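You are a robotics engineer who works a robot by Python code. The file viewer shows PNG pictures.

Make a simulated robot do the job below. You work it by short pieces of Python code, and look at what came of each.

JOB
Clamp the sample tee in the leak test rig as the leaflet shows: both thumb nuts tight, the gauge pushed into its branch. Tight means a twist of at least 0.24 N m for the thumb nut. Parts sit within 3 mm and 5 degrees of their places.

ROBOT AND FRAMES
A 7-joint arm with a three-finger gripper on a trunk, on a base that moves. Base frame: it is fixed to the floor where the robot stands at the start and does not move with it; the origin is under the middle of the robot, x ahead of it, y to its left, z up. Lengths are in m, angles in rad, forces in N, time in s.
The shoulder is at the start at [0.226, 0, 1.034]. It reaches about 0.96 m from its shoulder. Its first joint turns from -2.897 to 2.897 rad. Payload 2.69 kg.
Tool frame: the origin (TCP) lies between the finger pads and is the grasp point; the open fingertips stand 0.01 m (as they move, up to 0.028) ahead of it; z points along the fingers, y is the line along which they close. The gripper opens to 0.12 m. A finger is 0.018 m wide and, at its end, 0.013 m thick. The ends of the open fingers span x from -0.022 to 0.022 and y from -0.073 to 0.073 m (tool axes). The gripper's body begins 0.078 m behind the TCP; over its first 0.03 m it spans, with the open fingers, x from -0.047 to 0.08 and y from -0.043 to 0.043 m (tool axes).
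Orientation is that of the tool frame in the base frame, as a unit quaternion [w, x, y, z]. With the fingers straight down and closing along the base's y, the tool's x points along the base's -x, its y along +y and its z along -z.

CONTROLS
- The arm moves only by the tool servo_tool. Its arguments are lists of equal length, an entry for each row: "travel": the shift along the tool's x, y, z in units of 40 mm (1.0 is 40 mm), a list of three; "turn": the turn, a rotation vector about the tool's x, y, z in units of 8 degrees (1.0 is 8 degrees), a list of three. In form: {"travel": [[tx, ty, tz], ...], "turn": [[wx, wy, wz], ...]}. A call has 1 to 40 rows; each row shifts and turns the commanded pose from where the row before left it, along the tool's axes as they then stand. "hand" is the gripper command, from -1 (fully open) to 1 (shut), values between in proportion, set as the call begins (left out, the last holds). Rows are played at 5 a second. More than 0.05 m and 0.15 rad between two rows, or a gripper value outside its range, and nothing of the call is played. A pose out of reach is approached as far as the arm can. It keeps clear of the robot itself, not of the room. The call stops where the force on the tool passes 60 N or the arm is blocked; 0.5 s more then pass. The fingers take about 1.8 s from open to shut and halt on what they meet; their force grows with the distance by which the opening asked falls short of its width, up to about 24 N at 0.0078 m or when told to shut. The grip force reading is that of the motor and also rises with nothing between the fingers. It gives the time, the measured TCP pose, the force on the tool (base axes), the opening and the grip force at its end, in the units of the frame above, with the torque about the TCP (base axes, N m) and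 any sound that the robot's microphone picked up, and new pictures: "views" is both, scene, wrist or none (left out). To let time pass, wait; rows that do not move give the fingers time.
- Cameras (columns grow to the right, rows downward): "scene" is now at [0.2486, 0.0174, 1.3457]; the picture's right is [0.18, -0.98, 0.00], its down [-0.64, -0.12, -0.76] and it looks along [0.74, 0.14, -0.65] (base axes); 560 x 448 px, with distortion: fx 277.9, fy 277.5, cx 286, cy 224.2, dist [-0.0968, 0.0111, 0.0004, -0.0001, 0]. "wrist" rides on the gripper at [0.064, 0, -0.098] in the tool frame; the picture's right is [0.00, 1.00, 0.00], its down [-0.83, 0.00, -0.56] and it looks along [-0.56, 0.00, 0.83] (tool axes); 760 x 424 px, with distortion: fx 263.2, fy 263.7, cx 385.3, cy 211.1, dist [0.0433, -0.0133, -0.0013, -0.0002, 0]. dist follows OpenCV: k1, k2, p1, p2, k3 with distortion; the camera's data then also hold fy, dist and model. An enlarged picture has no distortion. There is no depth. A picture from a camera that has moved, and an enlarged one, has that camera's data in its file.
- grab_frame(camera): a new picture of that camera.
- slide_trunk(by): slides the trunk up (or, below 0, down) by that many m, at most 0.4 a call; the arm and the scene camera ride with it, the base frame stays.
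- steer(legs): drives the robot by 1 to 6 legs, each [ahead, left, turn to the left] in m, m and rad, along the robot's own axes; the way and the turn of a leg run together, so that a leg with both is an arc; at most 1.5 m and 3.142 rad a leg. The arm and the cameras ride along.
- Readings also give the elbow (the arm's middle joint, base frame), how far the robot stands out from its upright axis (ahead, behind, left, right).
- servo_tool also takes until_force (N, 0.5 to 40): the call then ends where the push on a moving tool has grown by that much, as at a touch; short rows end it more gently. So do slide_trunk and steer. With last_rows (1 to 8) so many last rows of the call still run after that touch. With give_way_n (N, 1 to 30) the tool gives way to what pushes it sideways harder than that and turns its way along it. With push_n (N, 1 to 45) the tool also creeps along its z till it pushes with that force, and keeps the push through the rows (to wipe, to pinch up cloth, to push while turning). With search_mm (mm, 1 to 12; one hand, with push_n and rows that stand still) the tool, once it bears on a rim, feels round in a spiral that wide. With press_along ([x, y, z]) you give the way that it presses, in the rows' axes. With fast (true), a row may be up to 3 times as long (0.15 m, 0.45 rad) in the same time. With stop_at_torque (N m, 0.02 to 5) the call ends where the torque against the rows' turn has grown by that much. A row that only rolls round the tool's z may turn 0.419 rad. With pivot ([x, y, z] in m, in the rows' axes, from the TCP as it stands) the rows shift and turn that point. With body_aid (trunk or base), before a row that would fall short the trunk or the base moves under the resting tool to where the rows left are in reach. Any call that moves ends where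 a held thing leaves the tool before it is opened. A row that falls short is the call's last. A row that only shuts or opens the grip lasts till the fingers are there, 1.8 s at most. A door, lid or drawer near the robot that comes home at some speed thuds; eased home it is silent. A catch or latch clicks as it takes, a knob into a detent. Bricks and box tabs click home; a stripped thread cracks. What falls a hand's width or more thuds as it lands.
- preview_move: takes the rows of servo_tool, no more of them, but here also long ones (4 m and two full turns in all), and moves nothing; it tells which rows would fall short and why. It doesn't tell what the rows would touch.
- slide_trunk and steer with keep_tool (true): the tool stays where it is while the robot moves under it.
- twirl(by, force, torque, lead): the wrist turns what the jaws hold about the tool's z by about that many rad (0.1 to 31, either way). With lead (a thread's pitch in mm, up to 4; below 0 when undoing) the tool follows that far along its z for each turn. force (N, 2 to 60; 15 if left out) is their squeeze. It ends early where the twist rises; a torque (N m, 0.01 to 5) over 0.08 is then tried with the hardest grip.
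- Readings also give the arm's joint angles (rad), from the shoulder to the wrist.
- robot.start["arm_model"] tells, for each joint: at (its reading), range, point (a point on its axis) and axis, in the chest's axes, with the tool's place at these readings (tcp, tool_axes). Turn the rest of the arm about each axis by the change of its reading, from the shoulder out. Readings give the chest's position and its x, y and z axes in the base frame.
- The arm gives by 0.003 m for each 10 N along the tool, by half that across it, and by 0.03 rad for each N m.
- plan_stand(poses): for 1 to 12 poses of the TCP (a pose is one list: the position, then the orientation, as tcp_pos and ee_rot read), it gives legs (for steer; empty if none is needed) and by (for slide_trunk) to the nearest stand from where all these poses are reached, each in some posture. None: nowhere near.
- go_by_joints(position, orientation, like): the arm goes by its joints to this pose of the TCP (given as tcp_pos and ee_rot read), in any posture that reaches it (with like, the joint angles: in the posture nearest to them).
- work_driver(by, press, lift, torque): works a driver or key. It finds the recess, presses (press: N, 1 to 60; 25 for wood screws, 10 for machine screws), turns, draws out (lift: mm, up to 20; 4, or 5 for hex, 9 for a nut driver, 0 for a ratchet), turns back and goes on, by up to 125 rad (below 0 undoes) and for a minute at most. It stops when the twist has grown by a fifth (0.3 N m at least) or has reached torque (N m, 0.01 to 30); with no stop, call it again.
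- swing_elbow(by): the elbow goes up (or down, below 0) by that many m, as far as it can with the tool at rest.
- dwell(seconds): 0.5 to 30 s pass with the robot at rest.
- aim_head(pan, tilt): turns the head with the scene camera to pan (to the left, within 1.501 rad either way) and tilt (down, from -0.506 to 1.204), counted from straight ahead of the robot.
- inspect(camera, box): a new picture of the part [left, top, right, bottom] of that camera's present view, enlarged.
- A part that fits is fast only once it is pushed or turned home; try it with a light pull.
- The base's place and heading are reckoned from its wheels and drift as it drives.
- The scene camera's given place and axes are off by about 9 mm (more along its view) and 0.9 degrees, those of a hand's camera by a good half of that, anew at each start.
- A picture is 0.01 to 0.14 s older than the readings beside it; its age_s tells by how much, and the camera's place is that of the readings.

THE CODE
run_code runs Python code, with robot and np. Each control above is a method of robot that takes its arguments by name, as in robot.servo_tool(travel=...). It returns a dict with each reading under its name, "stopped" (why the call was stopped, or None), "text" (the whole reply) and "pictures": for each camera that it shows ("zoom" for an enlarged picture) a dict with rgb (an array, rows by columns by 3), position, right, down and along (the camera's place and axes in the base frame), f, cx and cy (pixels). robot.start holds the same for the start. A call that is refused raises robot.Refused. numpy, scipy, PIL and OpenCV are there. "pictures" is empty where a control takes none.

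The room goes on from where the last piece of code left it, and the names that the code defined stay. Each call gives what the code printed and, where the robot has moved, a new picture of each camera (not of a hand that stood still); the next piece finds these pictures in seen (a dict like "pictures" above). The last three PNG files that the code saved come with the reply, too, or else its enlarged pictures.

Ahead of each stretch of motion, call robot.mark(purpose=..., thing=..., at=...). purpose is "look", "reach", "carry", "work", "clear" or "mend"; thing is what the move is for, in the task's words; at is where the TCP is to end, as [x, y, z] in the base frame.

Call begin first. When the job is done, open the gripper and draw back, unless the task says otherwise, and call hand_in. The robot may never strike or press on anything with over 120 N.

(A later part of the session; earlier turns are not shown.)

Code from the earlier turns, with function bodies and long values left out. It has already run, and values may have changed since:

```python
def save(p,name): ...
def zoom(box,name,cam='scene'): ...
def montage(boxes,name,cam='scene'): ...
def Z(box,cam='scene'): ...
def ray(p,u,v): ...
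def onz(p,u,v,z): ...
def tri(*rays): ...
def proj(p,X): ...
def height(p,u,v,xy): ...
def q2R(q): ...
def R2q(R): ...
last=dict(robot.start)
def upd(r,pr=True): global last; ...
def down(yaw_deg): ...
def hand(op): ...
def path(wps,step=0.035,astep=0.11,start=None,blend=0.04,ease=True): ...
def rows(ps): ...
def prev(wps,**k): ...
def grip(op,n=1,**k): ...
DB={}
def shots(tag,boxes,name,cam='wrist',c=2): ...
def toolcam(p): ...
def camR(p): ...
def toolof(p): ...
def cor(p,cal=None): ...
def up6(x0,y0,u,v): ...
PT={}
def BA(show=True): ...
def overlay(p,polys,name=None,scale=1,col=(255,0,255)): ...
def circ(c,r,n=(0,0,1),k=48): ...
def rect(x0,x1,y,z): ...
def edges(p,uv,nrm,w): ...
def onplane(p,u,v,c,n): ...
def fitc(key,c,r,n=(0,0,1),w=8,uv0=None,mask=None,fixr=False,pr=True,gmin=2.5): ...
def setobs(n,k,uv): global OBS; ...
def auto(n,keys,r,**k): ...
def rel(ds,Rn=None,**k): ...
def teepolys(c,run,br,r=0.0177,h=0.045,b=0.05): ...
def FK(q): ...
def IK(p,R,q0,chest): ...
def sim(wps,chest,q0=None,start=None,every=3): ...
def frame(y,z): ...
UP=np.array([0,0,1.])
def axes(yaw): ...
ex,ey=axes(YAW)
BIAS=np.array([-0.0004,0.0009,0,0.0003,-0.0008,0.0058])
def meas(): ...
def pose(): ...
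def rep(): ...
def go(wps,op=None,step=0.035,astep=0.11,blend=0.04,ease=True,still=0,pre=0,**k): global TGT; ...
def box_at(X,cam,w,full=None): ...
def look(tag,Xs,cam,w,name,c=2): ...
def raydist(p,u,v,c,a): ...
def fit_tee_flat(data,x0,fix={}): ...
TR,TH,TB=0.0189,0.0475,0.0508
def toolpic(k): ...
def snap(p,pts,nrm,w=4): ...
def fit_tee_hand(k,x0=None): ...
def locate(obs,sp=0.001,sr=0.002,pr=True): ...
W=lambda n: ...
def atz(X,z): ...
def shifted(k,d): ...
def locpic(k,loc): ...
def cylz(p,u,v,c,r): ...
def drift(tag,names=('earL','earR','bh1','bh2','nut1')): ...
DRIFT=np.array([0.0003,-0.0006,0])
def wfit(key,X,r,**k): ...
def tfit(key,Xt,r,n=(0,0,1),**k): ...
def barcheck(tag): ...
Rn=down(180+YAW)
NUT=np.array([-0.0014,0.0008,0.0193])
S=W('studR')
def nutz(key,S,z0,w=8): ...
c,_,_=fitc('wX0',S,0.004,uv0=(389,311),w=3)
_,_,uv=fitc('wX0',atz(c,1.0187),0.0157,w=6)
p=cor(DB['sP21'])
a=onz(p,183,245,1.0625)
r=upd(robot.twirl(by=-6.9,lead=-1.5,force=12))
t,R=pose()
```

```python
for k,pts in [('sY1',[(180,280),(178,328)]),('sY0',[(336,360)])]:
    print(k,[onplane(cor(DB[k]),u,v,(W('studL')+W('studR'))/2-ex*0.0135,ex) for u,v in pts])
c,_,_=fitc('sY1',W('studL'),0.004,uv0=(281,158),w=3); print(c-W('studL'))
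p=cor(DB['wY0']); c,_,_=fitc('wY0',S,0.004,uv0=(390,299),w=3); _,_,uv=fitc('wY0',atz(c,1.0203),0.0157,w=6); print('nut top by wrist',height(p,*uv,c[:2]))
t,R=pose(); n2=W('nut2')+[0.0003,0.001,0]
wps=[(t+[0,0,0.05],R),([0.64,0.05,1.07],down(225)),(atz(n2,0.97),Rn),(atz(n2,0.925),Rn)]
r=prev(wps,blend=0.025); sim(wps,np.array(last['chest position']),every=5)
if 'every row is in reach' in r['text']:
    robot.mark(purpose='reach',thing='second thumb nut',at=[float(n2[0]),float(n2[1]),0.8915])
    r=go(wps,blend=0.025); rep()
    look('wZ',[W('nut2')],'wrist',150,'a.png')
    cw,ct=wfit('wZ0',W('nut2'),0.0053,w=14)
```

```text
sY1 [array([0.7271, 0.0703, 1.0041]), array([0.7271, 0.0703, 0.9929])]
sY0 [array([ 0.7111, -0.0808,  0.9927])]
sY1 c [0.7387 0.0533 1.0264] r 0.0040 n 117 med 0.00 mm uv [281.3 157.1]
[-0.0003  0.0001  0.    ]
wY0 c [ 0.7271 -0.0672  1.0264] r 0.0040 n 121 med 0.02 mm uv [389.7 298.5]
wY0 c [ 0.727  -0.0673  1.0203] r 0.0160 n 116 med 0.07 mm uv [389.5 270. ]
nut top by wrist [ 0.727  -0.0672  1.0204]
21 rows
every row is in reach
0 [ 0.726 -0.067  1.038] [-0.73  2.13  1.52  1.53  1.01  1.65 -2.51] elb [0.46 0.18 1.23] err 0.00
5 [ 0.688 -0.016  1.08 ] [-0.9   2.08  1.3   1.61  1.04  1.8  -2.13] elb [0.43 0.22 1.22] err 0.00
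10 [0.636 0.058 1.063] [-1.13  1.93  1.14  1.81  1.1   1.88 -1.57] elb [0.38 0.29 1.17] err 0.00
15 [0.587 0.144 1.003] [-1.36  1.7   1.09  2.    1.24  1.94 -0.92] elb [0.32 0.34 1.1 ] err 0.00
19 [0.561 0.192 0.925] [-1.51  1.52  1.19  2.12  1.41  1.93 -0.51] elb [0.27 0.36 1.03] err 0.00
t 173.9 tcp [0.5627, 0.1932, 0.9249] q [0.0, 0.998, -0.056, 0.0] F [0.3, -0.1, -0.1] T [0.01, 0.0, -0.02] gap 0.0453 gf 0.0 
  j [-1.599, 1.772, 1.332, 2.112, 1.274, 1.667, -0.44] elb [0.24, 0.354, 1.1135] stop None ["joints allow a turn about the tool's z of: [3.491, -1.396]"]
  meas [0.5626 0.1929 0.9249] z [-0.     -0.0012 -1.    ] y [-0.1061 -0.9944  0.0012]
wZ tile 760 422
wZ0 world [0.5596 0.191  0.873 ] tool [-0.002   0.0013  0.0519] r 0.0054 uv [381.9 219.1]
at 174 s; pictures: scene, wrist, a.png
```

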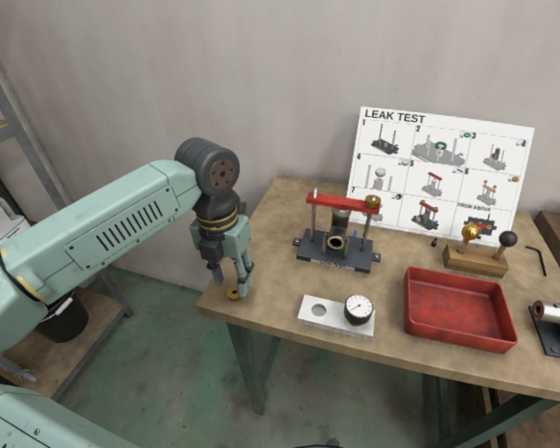

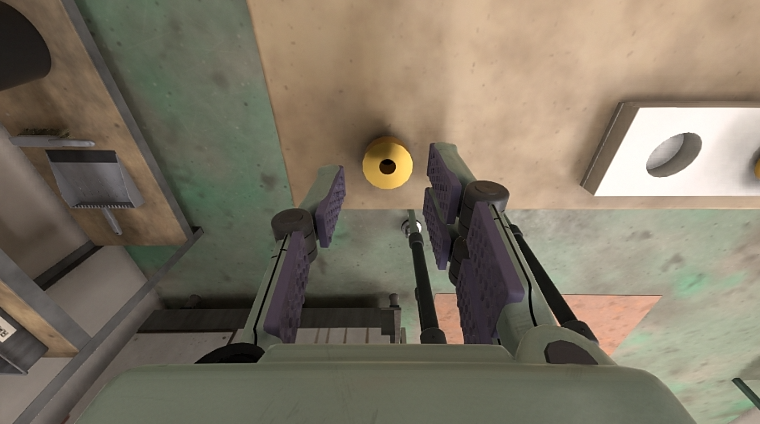

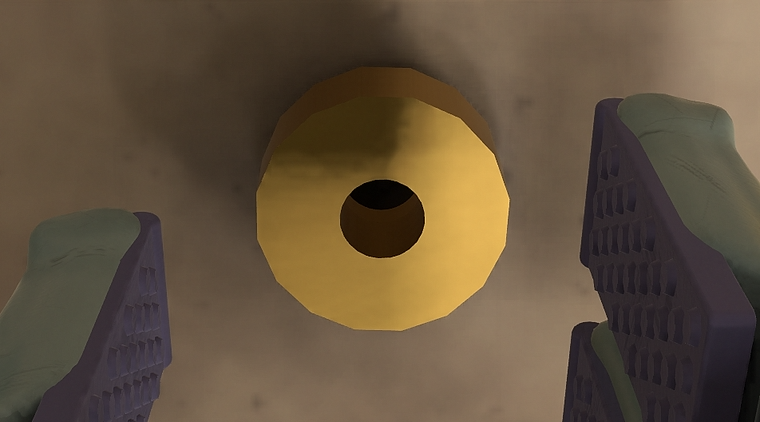

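```python
r=go([(atz(cw-Rn.apply([-0.0006,0.0005,0]),0.892),Rn)],step=0.018); r=grip(0.0); rep(); t,R=pose()
look('wa',[t+R.apply([0,0,0.02])],'wrist',150,'a.png')
nt=tfit('wa0',[0,0,t[2]-0.873],0.0053,w=12)
```

```text
t 175.1 tcp [0.5605, 0.1925, 0.8912] q [0.0, 0.998, -0.056, -0.001] F [0.3, -0.3, 0.5] T [0.0, 0.01, -0.05] gap 0.0453 gf 0.0 
  j [-1.604, 1.733, 1.401, 2.145, 1.34, 1.623, -0.45] elb [0.2394, 0.3526, 1.0988] stop None ["joints allow a turn about the tool's z of: [3.491, -2.094]"]
t 176.1 tcp [0.5611, 0.1933, 0.8912] q [0.0, 0.998, -0.056, 0.0] F [0.1, -0.1, 0.3] T [0.0, 0.02, -0.01] gap 0.0303 gf 23.4 
  j [-1.604, 1.733, 1.4, 2.145, 1.339, 1.623, -0.45] elb [0.2383, 0.3552, 1.1035] stop None ['mean force: [0.31, -0.04, -0.25]', "joints allow a turn about the tool's z of: [3.491, -2.094]"]
  meas [0.5611 0.1929 0.8916] z [ 0.0004 -0.0012 -1.    ] y [-0.1067 -0.9943  0.0012]
wa tile 760 422
wa0 tool [-0.0015  0.0007  0.0186] r 0.0054 uv [397.7 235.2]
at 176 s; pictures: scene, wrist, a.png
```

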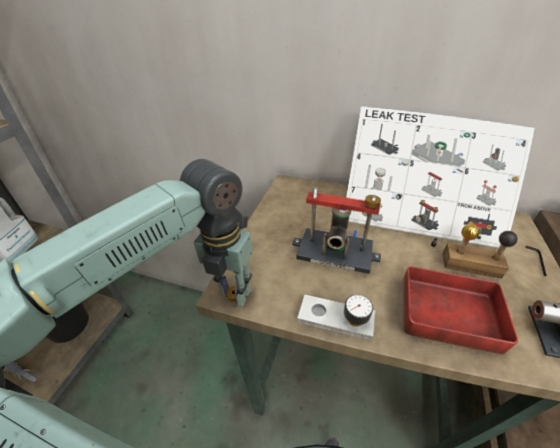

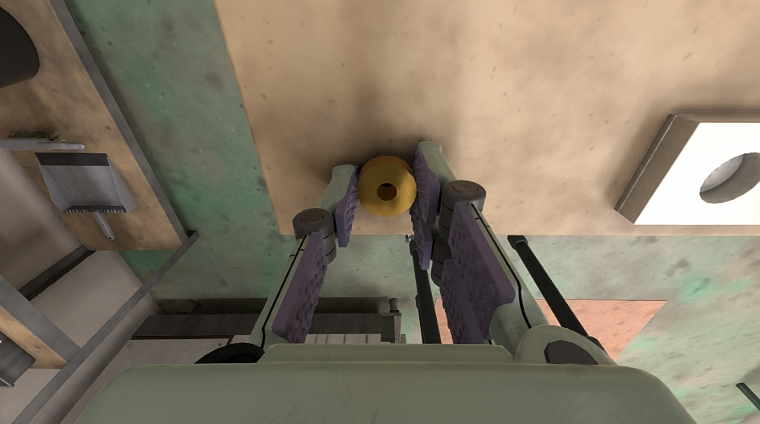

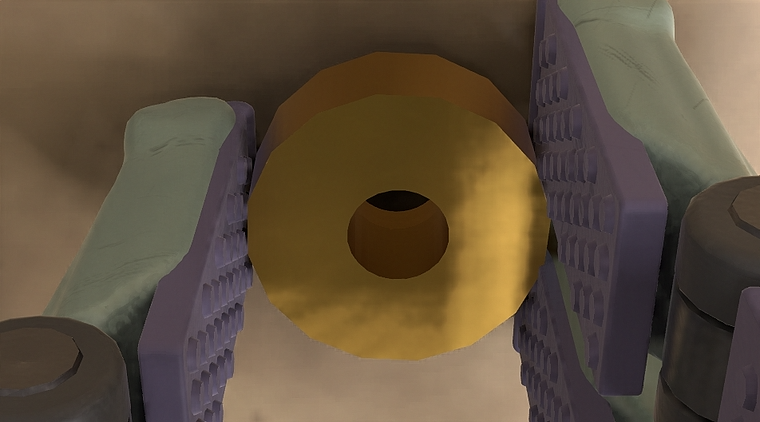

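```python
t,R=pose(); SL=W('studL'); Ph=atz(SL+[0.0009,0.0014,0],1.069)
wps=[(t+[0,0,0.04],Rn),([0.67,0.11,1.085],Rn),(atz(Ph,1.085),Rn),(Ph,Rn)]
robot.mark(purpose='carry',thing='second thumb nut',at=[float(Ph[0]),float(Ph[1]),1.045])
r=go(wps,blend=0.025); rep(); t,R=pose()
look('wb',[t+R.apply([0,0,0.03]),W('studR'),W('gauge'),W('earL')],'wrist',150,'a.png')
look('sb',[atz(SL,1.035)],'scene',50,'b.png')
```

```text
t 179.1 tcp [0.7403, 0.0539, 1.0673] q [0.0, 0.998, -0.055, 0.0] F [-0.2, 0.1, -1.1] T [0.03, -0.01, -0.01] gap 0.0298 gf 24.0 
  j [-0.904, 2.037, 1.375, 1.426, 1.124, 1.81, -0.511] elb [0.4409, 0.2282, 1.2029] stop None ["joints allow a turn about the tool's z of: [3.491, -2.443]"]
  meas [0.7406 0.053  1.0679] z [ 0.001  -0.0003 -1.    ] y [-0.1055 -0.9944  0.0002]
wb tile 760 422
sb tile 560 445
at 179 s; pictures: scene, wrist, a.png, b.png
```

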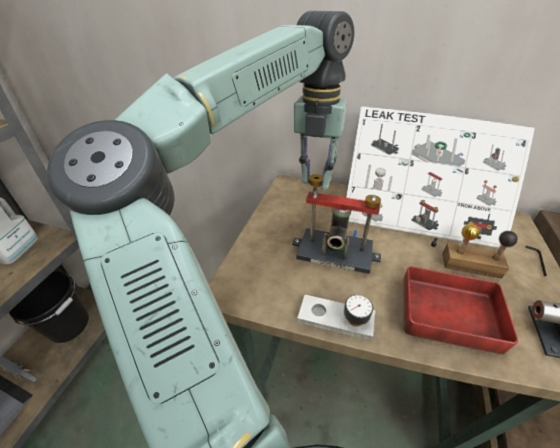

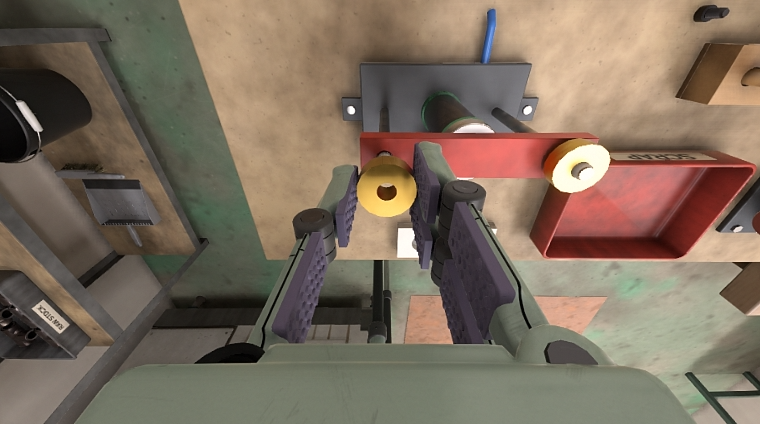

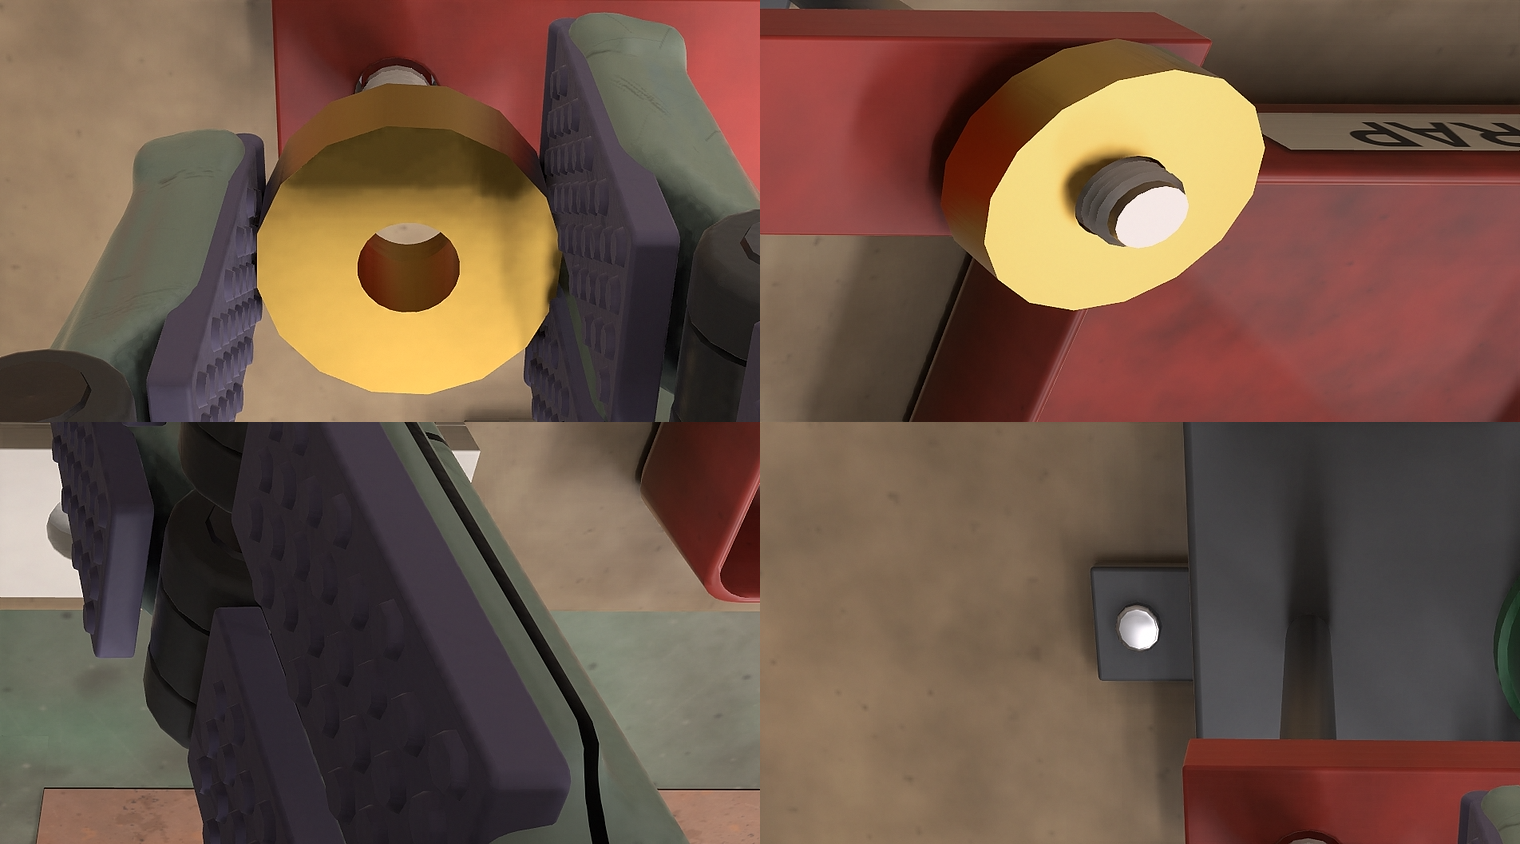

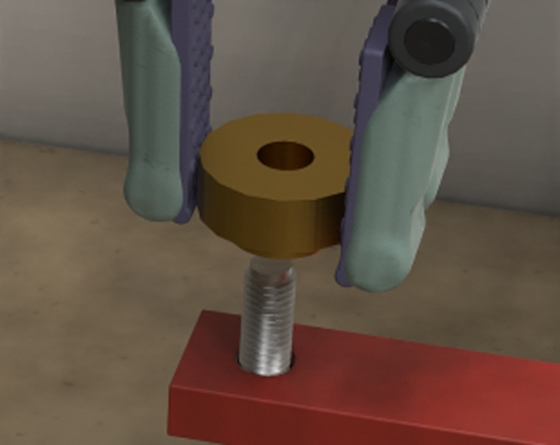

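```python
_,_,uL=fitc('wb1',W('studR'),0.004,uv0=(391,217),w=3)
_,_,uE=fitc('wb3',W('earL'),0.0045,uv0=(378,206),w=4)
loc=locate([('wb1',W('studR'),uL),('wb3',W('earL'),uE)],sp=0.002,sr=0.003); t,R=loc
_,_,uw=fitc('wb0',t+R.apply(NUT),0.0053,uv0=(408,268),w=5)
_,_,us=fitc('sb0',t+R.apply(NUT),0.0053,uv0=(286,155),w=4)
X,e=tri(ray(locpic('wb0',loc),*uw),ray(cor(DB['sb0']),*us)); d=X-SL; print('nut top',X,e,'minus stud mm',d*1000)
assert np.linalg.norm(d[:2])<0.003
dx,dy=-d[0]*0.8-0.0003,-d[1]*0.8
r=rel([[dx,dy,-0.004],[dx,dy,-0.027]],step=0.002,blend=0.002,ease=False,until_force=4); rep(); t,R=pose()
look('wc',[t+R.apply([0,0,0.03])],'wrist',150,'a.png')
look('sc',[atz(SL,1.02)],'scene',50,'b.png')
```

```text
wb1 c [ 0.7254 -0.0678  1.0264] r 0.0040 n 121 med 0.03 mm uv [391.4 217.2]
wb3 c [0.7428 0.0897 0.8664] r 0.0042 n 121 med 0.06 mm uv [378.5 207.3]
locate d mm [ 0.0406 -2.5185 -1.7563] mrad [-1.2398  0.2247  0.2143] res mm [-0.03 -0.03  0.08  0.  ]
wb0 c [0.7375 0.0508 1.0475] r 0.0055 n 121 med 0.00 mm uv [408.1 268. ]
sb0 c [0.7425 0.0523 1.0475] r 0.0053 n 121 med 0.00 mm uv [285.1 155.3]
nut top [0.7392 0.0515 1.0494] [0.0007, 0.0007] minus stud mm [ 0.2786 -1.7614 22.9677]
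t 182.6 tcp [0.7391, 0.0548, 1.0429] q [0.0, 0.998, -0.056, 0.0] F [1.1, 0.2, 0.4] T [-0.04, -0.05, 0.0] gap 0.0298 gf 23.8 
  j [-0.923, 2.007, 1.391, 1.475, 1.143, 1.772, -0.525] elb [0.4385, 0.2356, 1.1953] stop stopped in row 14: the force on the tool changed by as much as was asked; the commanded pose now lies on the row's line, as far along as the tool got ["joints allow a turn about the tool's z of: [3.491, -2.443]", "stopped in row 14: the force on the tool changed by as much as was asked; the commanded pose now lies on the row's line, as far along as the tool got"]
  meas [0.7396 0.0552 1.0438] z [ 0.0008 -0.001  -1.    ] y [-0.106  -0.9944  0.0009]
wc tile 760 422
sc tile 560 445
at 183 s; pictures: scene, wrist, a.png, b.png
```

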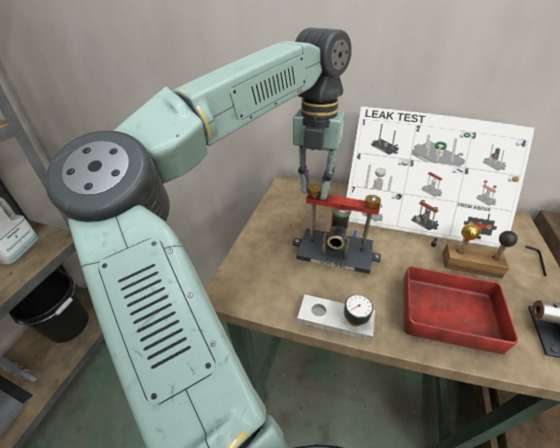

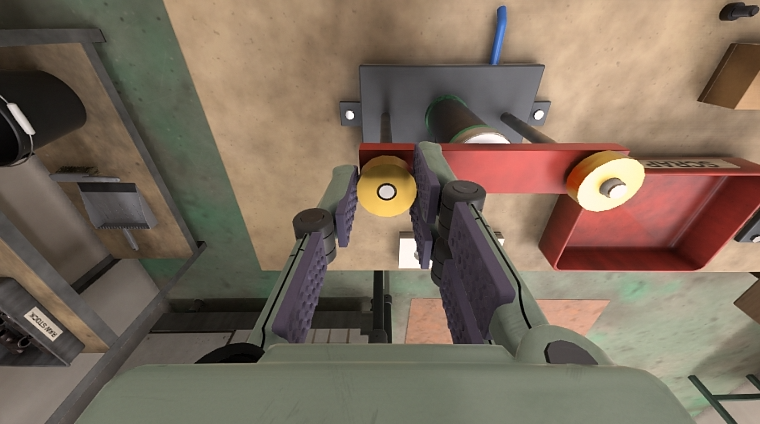

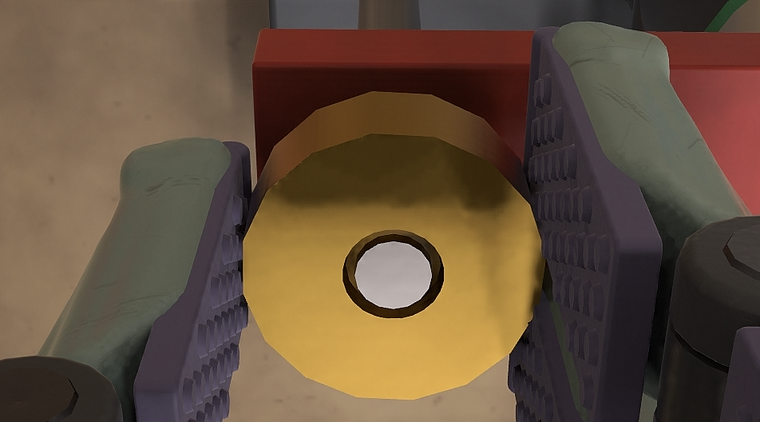

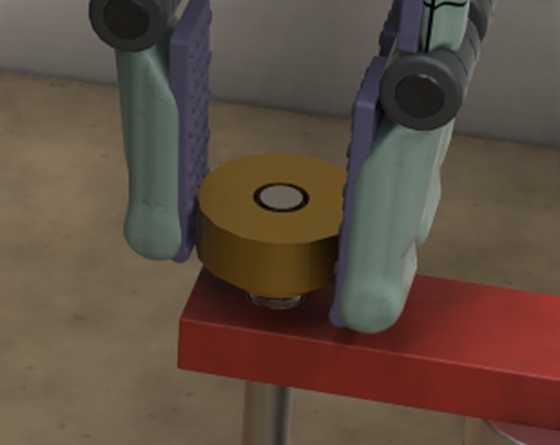

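```python
robot.mark(purpose='work',thing='second thumb nut',at=[float(SL[0]),float(SL[1]),1.038])
r=upd(robot.twirl(by=31,lead=1.5,force=15,torque=0.35)); rep(); t,R=pose()
look('sd',[atz(S,1.012),atz(SL,1.012)],'scene',50,'b.png')
look('wd',[t+R.apply([0,0,0.03])],'wrist',150,'a.png')
```

```text
t 245.3 tcp [0.7412, 0.0529, 1.0356] q [0.001, 0.949, -0.316, 0.003] F [-0.2, -0.5, 0.8] T [0.03, -0.03, -0.03] gap 0.0456 gf 0.1 
  j [-0.932, 2.039, 1.443, 1.489, 1.107, 1.714, 0.019] elb [0.4316, 0.2385, 1.204] stop the twist at the wrist rose to the torque asked for ['mean force: [0.39, -0.58, -0.05]', 'fingers rolled: 26.634', 'strokes: 11', 'stopped: the twist at the wrist rose to the torque asked for']
  meas [0.7411 0.0528 1.0358] z [ 0.0059 -0.0047 -1.    ] y [-0.5946 -0.8041  0.0003]
sd tile 560 445
wd tile 760 422
at 245 s; pictures: scene, wrist, b.png, a.png
```

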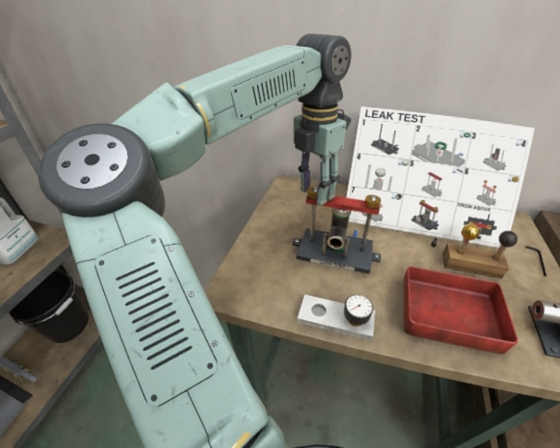

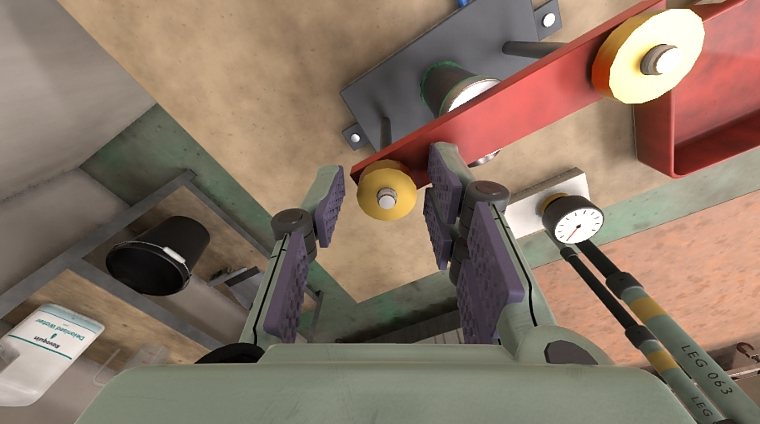

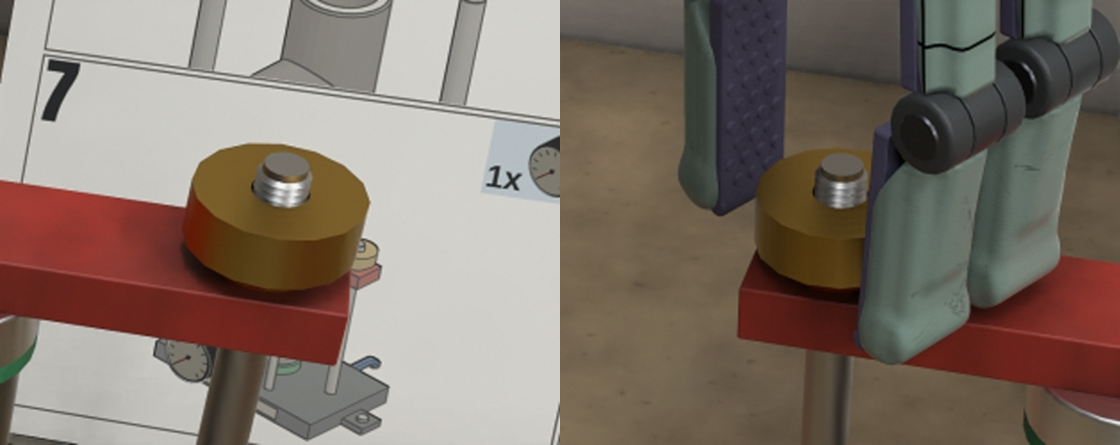

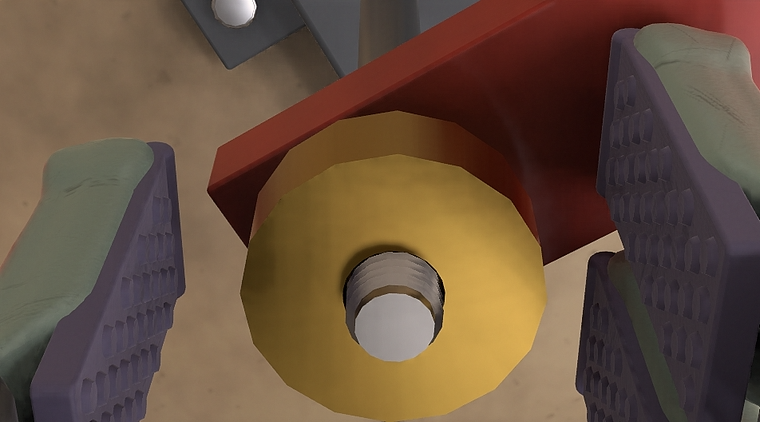

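```python
for k,pts in [('sd1',[(180,289),(178,337)]),('sd0',[(347,316),(337,364)])]:
    print(k,[onplane(cor(DB[k]),u,v,(W('studL')+W('studR'))/2-ex*0.0135,ex) for u,v in pts])
t,R=pose(); Rr=down(143.5); Pr=np.array([0.7262,-0.0662,1.0385])-Rr.apply(BIAS[:3])
robot.mark(purpose='reach',thing='first thumb nut',at=[float(x) for x in Pr])
r=go([(atz(t,1.075),Rr),(atz(Pr,1.075),Rr),(Pr,Rr)],step=0.025,blend=0.015); rep(); t,R=pose()
look('we',[t+R.apply([0,0,0.02])],'wrist',150,'a.png')
st=tfit('we0',R.inv().apply(S-t),0.004,w=10)
```

```text
sd1 [array([0.7271, 0.0703, 1.0037]), array([0.7271, 0.0703, 0.9924])]
sd0 [array([ 0.7112, -0.0804,  1.0044]), array([ 0.7111, -0.0808,  0.9933])]
t 247.7 tcp [0.7262, -0.0672, 1.0398] q [-0.001, 0.949, -0.315, 0.001] F [0.4, 0.6, 0.2] T [0.02, 0.01, -0.01] gap 0.0456 gf 0.2 
  j [-0.719, 1.988, 1.365, 1.538, 1.155, 1.773, -0.264] elb [0.4866, 0.191, 1.1895] stop None ["joints allow a turn about the tool's z of: [3.316, -2.793]"]
  meas [ 0.7265 -0.0673  1.0397] z [ 0.0029  0.0008 -1.    ] y [-0.5941 -0.8044 -0.0024]
we tile 760 422
we0 tool [-0.001  -0.0006  0.0126] r 0.0040 uv [390.1 255.2]
at 248 s; pictures: scene, wrist, a.png
```

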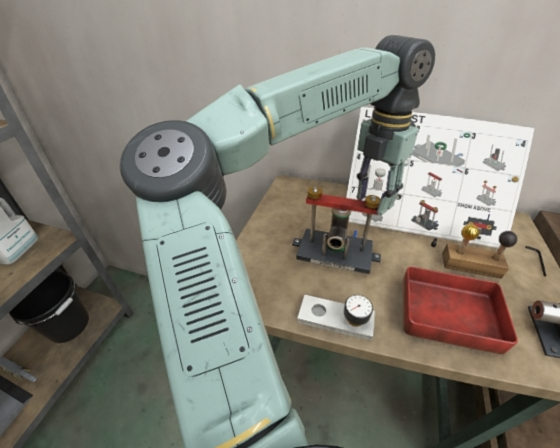

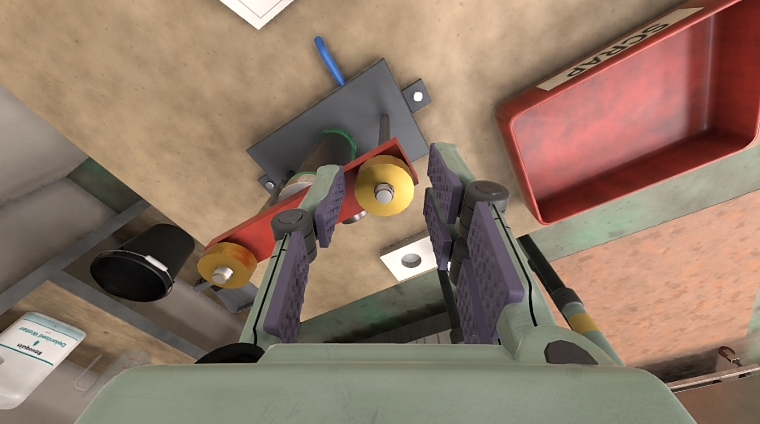

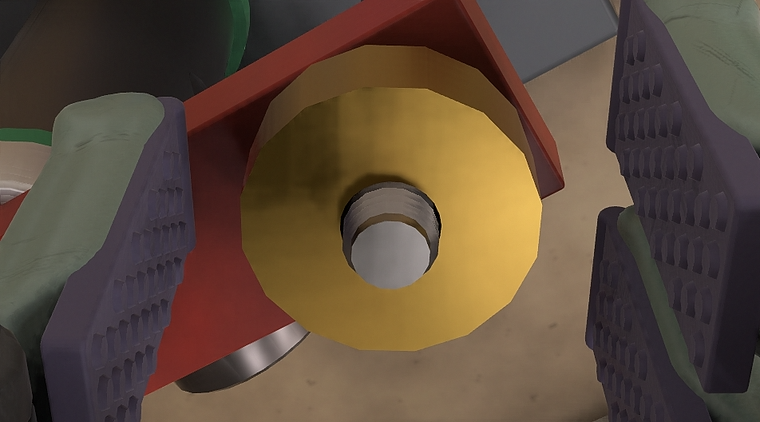

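```python
robot.mark(purpose='work',thing='first thumb nut',at=[float(x) for x in Pr])
r=upd(robot.twirl(by=4,lead=1.5,force=20,torque=0.35)); rep(); t,R=pose()
look('sf',[atz(S,1.012),atz(SL,1.012),np.array([0.683,-0.001,0.928])],'scene',50,'b.png',3)
look('wf',[t+R.apply([0,0,0.02])],'wrist',150,'a.png')
```

```text
t 258.4 tcp [0.7278, -0.0674, 1.0381] q [0.002, 0.903, -0.431, 0.001] F [0.4, 0.3, -0.1] T [0.03, -0.01, 0.06] gap 0.0472 gf 0.1 
  j [-0.709, 1.963, 1.346, 1.529, 1.176, 1.794, -0.023] elb [0.4887, 0.1888, 1.1791] stop the twist at the wrist rose to the torque asked for ['mean force: [0.23, -0.23, 0.2]', 'fingers rolled: 1.169', 'strokes: 2', 'stopped: the twist at the wrist rose to the torque asked for']
  meas [ 0.7281 -0.0681  1.039 ] z [ 0.0005 -0.0033 -1.    ] y [-0.7738 -0.6334  0.0017]
sf tile 560 445
wf tile 760 422
at 258 s; pictures: scene, wrist, b.png, a.png
```

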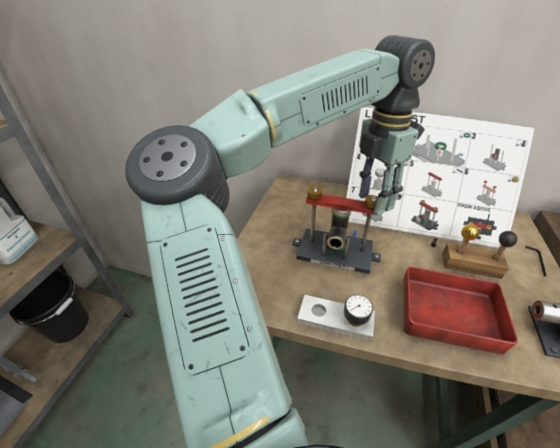

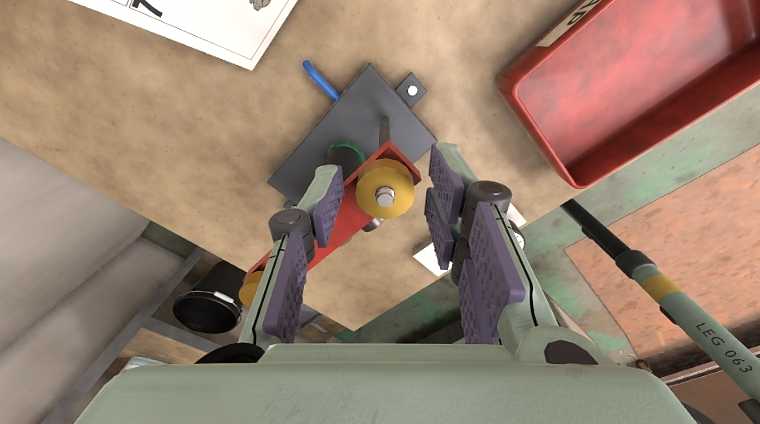

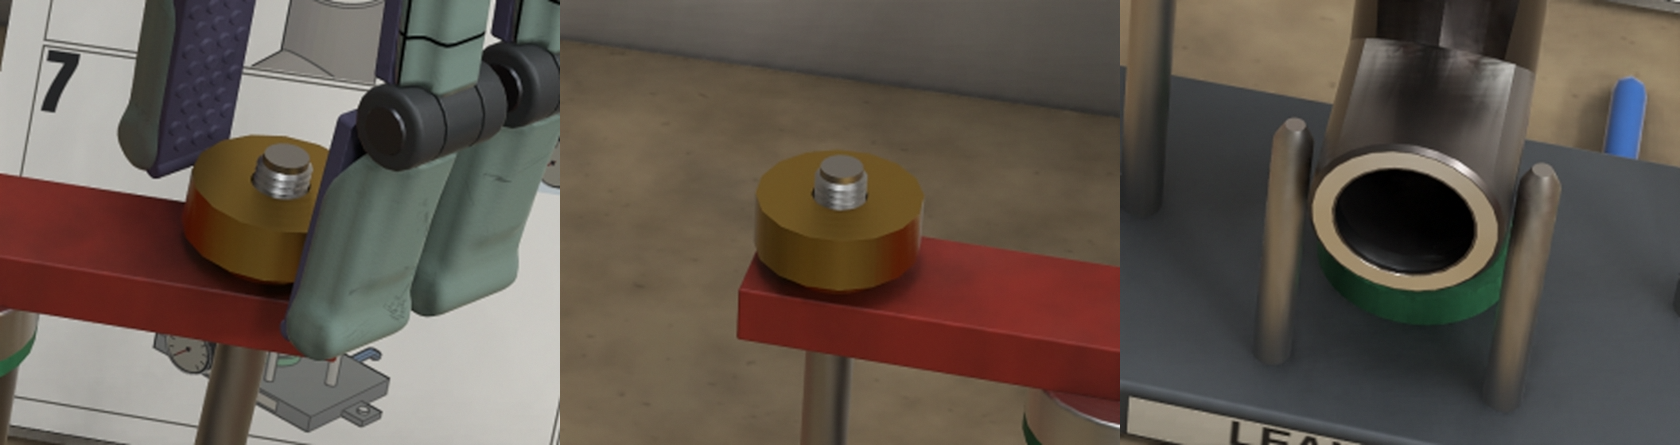

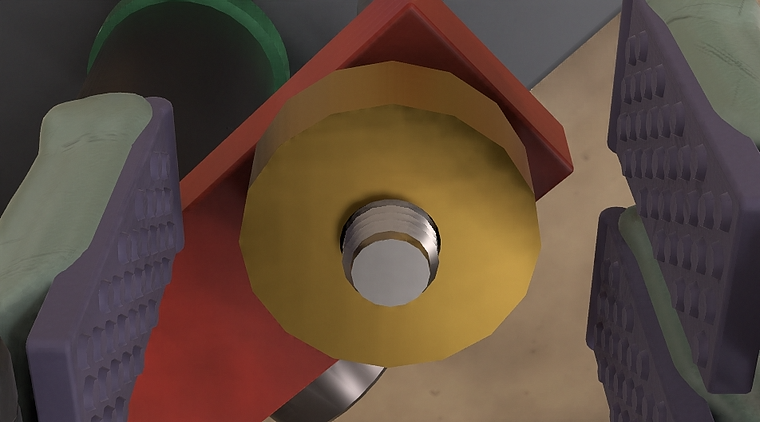

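```python
Bm0=atz(W('teetop'),0.9285)-ex*TB
c,_,ub=fitc('sf2',Bm0,0.0138,n=ex,w=8); print(Bm0)
fitc('sf2',c,0.0179,n=ex,w=4)
_,_,u1=fitc('sI20',Bm0,0.0138,n=ex,w=8); _,_,u2=fitc('wJ20',Bm0,0.0138,n=ex,uv0=(362,252),w=12)
print(tri(ray(cor(DB['sI20']),*u1),ray(shifted('wJ20',-np.array([0.0008,0.0008,0])),*u2)))
tg=np.radians(20)
Rg=frame(-ey,-UP*np.cos(tg)-ex*np.sin(tg)); Ri=frame(-ey,ex*np.cos(tg)-UP*np.sin(tg))
GC=np.array([-0.001,0.0005,0.010]); Pg=atz(W('gauge'),0.905)-Rg.apply(GC); Pi=Bm0-ex*0.030-Ri.apply(GC); print(Pg,Pi)
t,R=pose()
# hand camera housing extent, from the side view taken while carrying the tee
tE,RE=toolof(DB['wE0']); p=cor(DB['sE0'])
print([ (RE.T@(onplane(p,u,v,tE,RE[:,1])-tE)).round(3) for u,v in [(178,40),(215,82),(165,132),(127,88)]])
tS,RS=toolof(DB['wS0']); p=cor(DB['sS0'])
print([ (RS.T@(onplane(p,u,v,tS,RS[:,1])-tS)).round(3) for u,v in [(179,335),(135,404),(77,368),(130,299)]])
D=np.array([-0.11,-0.14,0]); ch=np.array(last['chest position'])
q=sim([(atz(t,1.08),R),(atz(Pg,1.03),Rg)],ch,every=4)
q=sim([(atz(Pg,1.03)-D,Rg)],ch,q0=q,start=(atz(Pg,1.03),Rg),every=8)
wps=[(Pg,Rg),(Pg+[0,0,0.06],Rg),(Pi-ex*0.045+[0,0,0.03],Ri),(Pi-ex*0.025,Ri),(Pi,Ri),(Pi-Ri.apply([0,0,0.06]),Ri)]
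sim(wps,ch+D,q0=q,start=(atz(Pg,1.03),Rg))
prev([(atz(t,1.08),R),(atz(Pg,1.03),Rg),(atz(Pg,1.03)-D,Rg)]+[(p-D,R_) for p,R_ in wps],step=0.06,astep=0.2,ease=False,blend=0.005)
```

```text
sf2 c [ 0.6828 -0.0015  0.9285] r 0.0138 n 121 med 0.09 mm uv [283.7 222. ]
[ 0.6828 -0.002   0.9285]
sf2 c [ 0.6828 -0.0015  0.9285] r 0.0178 n 121 med 0.05 mm uv [283.8 221.9]
sI20 c [ 0.6828 -0.002   0.9289] r 0.0137 n 121 med 0.07 mm uv [243.  342.2]
wJ20 c [ 0.6828 -0.0014  0.9287] r 0.0140 n 121 med 0.08 mm uv [374.2 253.3]
(array([ 0.6833, -0.0019,  0.9281]), [0.0003, 0.0003])
[ 0.5458 -0.0517  0.9141] [0.644  0.0026 0.9329]
[array([ 0.087,  0.   , -0.115]), array([ 0.075, -0.   , -0.098]), array([ 0.048,  0.   , -0.115]), array([ 0.062,  0.   , -0.133])]
[array([ 0.086,  0.   , -0.123]), array([ 0.074,  0.   , -0.089]), array([ 0.053, -0.   , -0.1  ]), array([ 0.07 ,  0.   , -0.134])]
0 [ 0.728 -0.068  1.039] [-0.71  1.96  1.35  1.52  1.18  1.79 -0.02] elb [0.49 0.19 1.18] err 0.00
4 [ 0.662 -0.062  1.062] [-0.78  2.05  1.32  1.63  0.99  1.87 -0.37] elb [0.46 0.2  1.21] err 0.00
8 [ 0.569 -0.054  1.036] [-0.94  2.12  1.34  1.87  0.75  1.8  -0.83] elb [0.42 0.22 1.23] err 0.00
9 [ 0.546 -0.052  1.03 ] [-0.98  2.13  1.34  1.93  0.69  1.77 -0.94] elb [0.41 0.23 1.23] err 0.00
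0 [ 0.546 -0.052  1.03 ] [-0.98  2.13  1.34  1.93  0.69  1.77 -0.94] elb [0.41 0.23 1.23] err 0.00
6 [0.656 0.088 1.03 ] [-0.99  2.04  1.48  1.53  0.94  1.98 -0.52] elb [0.42 0.25 1.2 ] err 0.00
0 [ 0.546 -0.052  1.03 ] [-0.99  2.04  1.48  1.53  0.94  1.98 -0.52] elb [0.31 0.11 1.2 ] err 0.00
3 [ 0.546 -0.052  0.938] [-1.01  1.92  1.58  1.65  1.04  1.84 -0.55] elb [0.32 0.13 1.16] err 0.00
6 [ 0.549 -0.048  0.972] [-1.06  1.97  1.5   1.67  1.04  1.81 -0.54] elb [0.3  0.13 1.18] err 0.00
9 [ 0.56  -0.036  0.971] [-1.25  1.94  1.38  1.88  1.21  1.56 -0.57] elb [0.24 0.17 1.17] err 0.00
12 [ 0.571 -0.023  0.969] [-1.43  1.85  1.31  2.09  1.43  1.32 -0.63] elb [0.19 0.2  1.14] err 0.00
15 [ 0.583 -0.011  0.966] [-1.58  1.71  1.31  2.27  1.75  1.09 -0.7 ] elb [0.14 0.22 1.09] err 0.00
18 [0.594 0.001 0.964] [-1.7   1.49  1.39  2.39  2.16  0.9  -0.77] elb [0.09 0.22 1.01] err 0.00
21 [0.623 0.005 0.939] [-1.69  1.29  1.5   2.35  2.46  0.79 -0.76] elb [0.1  0.21 0.94] err 0.00
23 [0.588 0.009 0.953] [-1.79  1.32  1.48  2.44  2.39  0.79 -0.75] elb [0.06 0.21 0.95] err 0.00
21 rows
every row is in reach
at 258 s; pictures: scene, wrist
```

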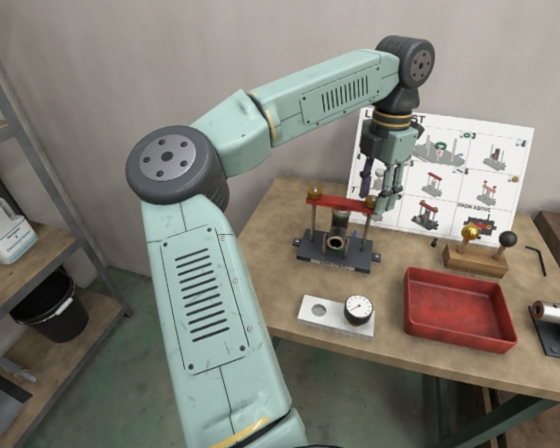

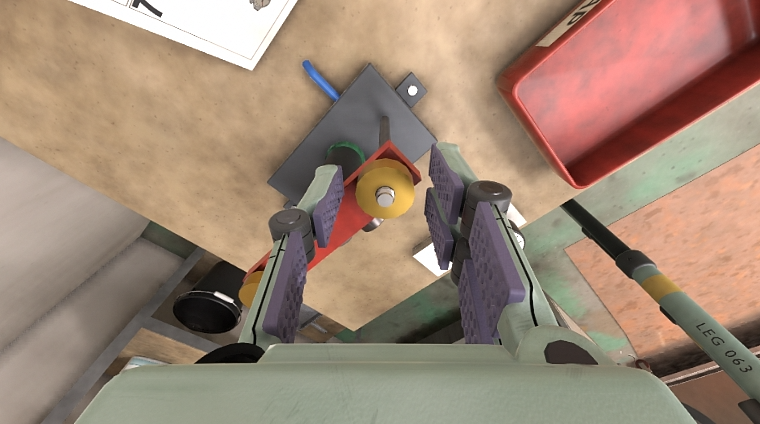

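```python
PT['mouth']=np.array([0.683,-0.0017,0.9284])-DRIFT
t,R=pose()
robot.mark(purpose='reach',thing='gauge',at=[float(x) for x in Pg])
r=go([(atz(t,1.085),R),(atz(Pg+[0.02,0,0],1.04),Rg),(atz(Pg,0.965),Rg)],op=0.072,blend=0.025); rep()
look('wg0',[W('gauge')],'wrist',200,'a.png')
r=upd(robot.steer(legs=[[-0.12,-0.14,0]],keep_tool=True)); print(r['robot x, y, heading']); rep()
look('wg',[W('gauge')],'wrist',200,'b.png')
```

```text
t 261.6 tcp [0.5447, -0.0487, 0.9641] q [-0.012, 0.983, -0.056, -0.174] F [-0.1, -0.6, -0.6] T [0.03, 0.03, 0.02] gap 0.0721 gf 0.0 
  j [-0.96, 1.981, 1.405, 2.032, 0.84, 1.724, -1.002] elb [0.4327, 0.2466, 1.1887] stop None ["joints allow a turn about the tool's z of: [4.189, -2.094]"]
  meas [ 0.5448 -0.0485  0.9641] z [-0.3402  0.0431 -0.9394] y [-0.1094 -0.994  -0.0059]
wg0 tile 760 422
t 265.9 tcp [0.5437, -0.0509, 0.9658] q [-0.012, 0.983, -0.056, -0.173] F [-0.1, 0.4, 0.1] T [0.01, -0.02, -0.03] gap 0.0721 gf 0.1 
  j [-0.984, 1.909, 1.517, 1.581, 1.058, 1.923, -0.538] elb [0.3101, 0.1223, 1.1578] stop None []
[-0.1327, -0.1411, 0.004]
  meas [ 0.5438 -0.051   0.9657] z [-0.3385  0.0423 -0.94  ] y [-0.1093 -0.994  -0.0054]
wg tile 760 422
at 266 s; pictures: scene, wrist, a.png, b.png
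```

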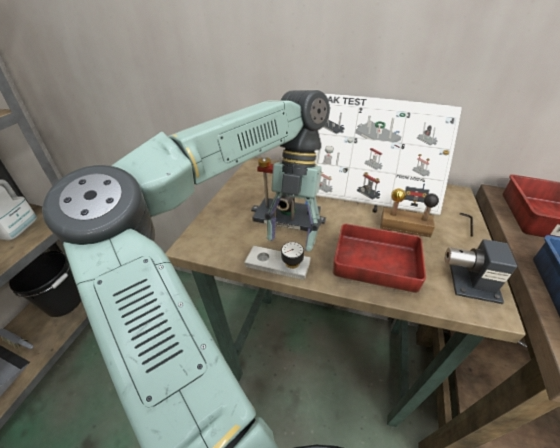

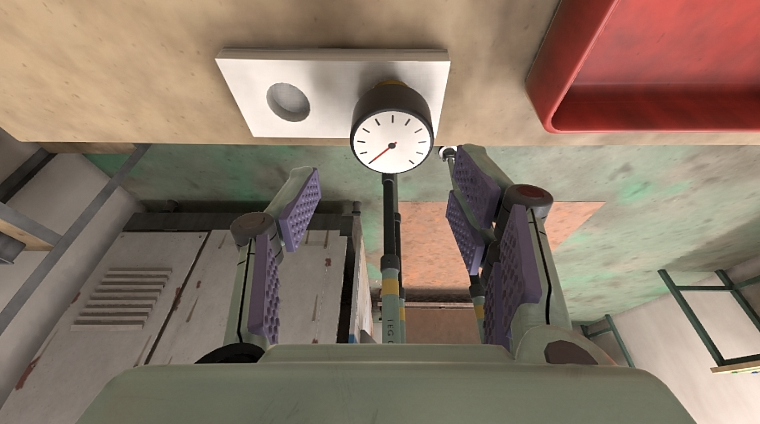

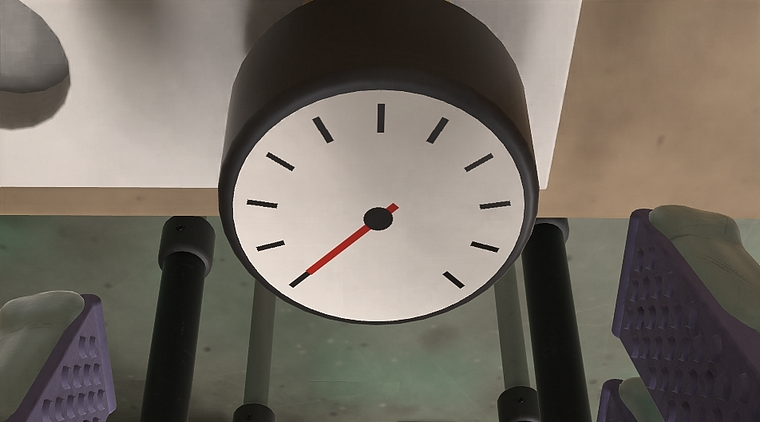

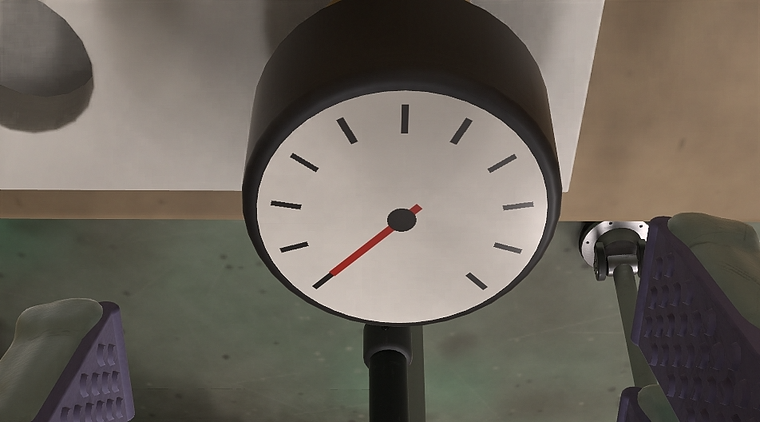

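```python
look('sg',['gauge','earL','earR','mouth','studL','bolt'],'scene',50,'a.png',3)
print('before',onz(cor(DB['wg00']),378,218,0.9156)-W('gauge'))
gw,gt=wfit('wg0',W('gauge')+[0,-0.0035,0],0.023,w=14); print(gw-W('gauge'), onz(cor(DB['wg0']),401,220,0.9156)-W('gauge'))
for i,(n,rr,nn) in enumerate([('gauge',.023,UP),('earL',.0045,UP),('earR',.0045,UP),('mouth',.0138,ex),('studL',.004,UP)]):
    try:
        c,_,uv=fitc(f'sg{i}',W(n)+[0,-0.0035,0],rr,n=nn,w=7); print('    ',n,(onz(cor(DB[f'sg{i}']),*uv,W(n)[2])-W(n))*1000)
    except Exception as e: print(n,'fail')
```

```text
sg tile 560 445
before [-0.0016  0.0005 -0.0001]
wg0 world [ 0.5392 -0.0539  0.9157] tool [0.013  0.0036 0.0484] r 0.0226 uv [401.1 219.8]
[-0.0022 -0.0021 -0.    ] [-0.0027 -0.0031 -0.0001]
sg0 c [ 0.5394 -0.0543  0.9157] r 0.0225 n 121 med 0.05 mm uv [296.4 227.4]
     gauge [-1.9629 -2.5109  0.    ]
sg1 c [0.7406 0.0864 0.8664] r 0.0046 n 121 med 0.09 mm uv [286.9 224.7]
     earL [-2.0856 -2.9776  0.    ]
sg2 c [ 0.7202 -0.1064  0.8664] r 0.0047 n 96 med 0.08 mm uv [289.1 227.6]
     earR [-2.2787 -2.6677  0.    ]
sg3 c [ 0.6831 -0.004   0.927 ] r 0.0137 n 106 med 0.07 mm uv [293.  228.5]
     mouth [-1.8167 -2.7356  0.    ]
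sg4 c [0.7366 0.0502 1.0264] r 0.0040 n 100 med 0.08 mm uv [295.6 234. ]
     studL [-2.3687 -3.0067  0.    ]
at 266 s; pictures: a.png
```

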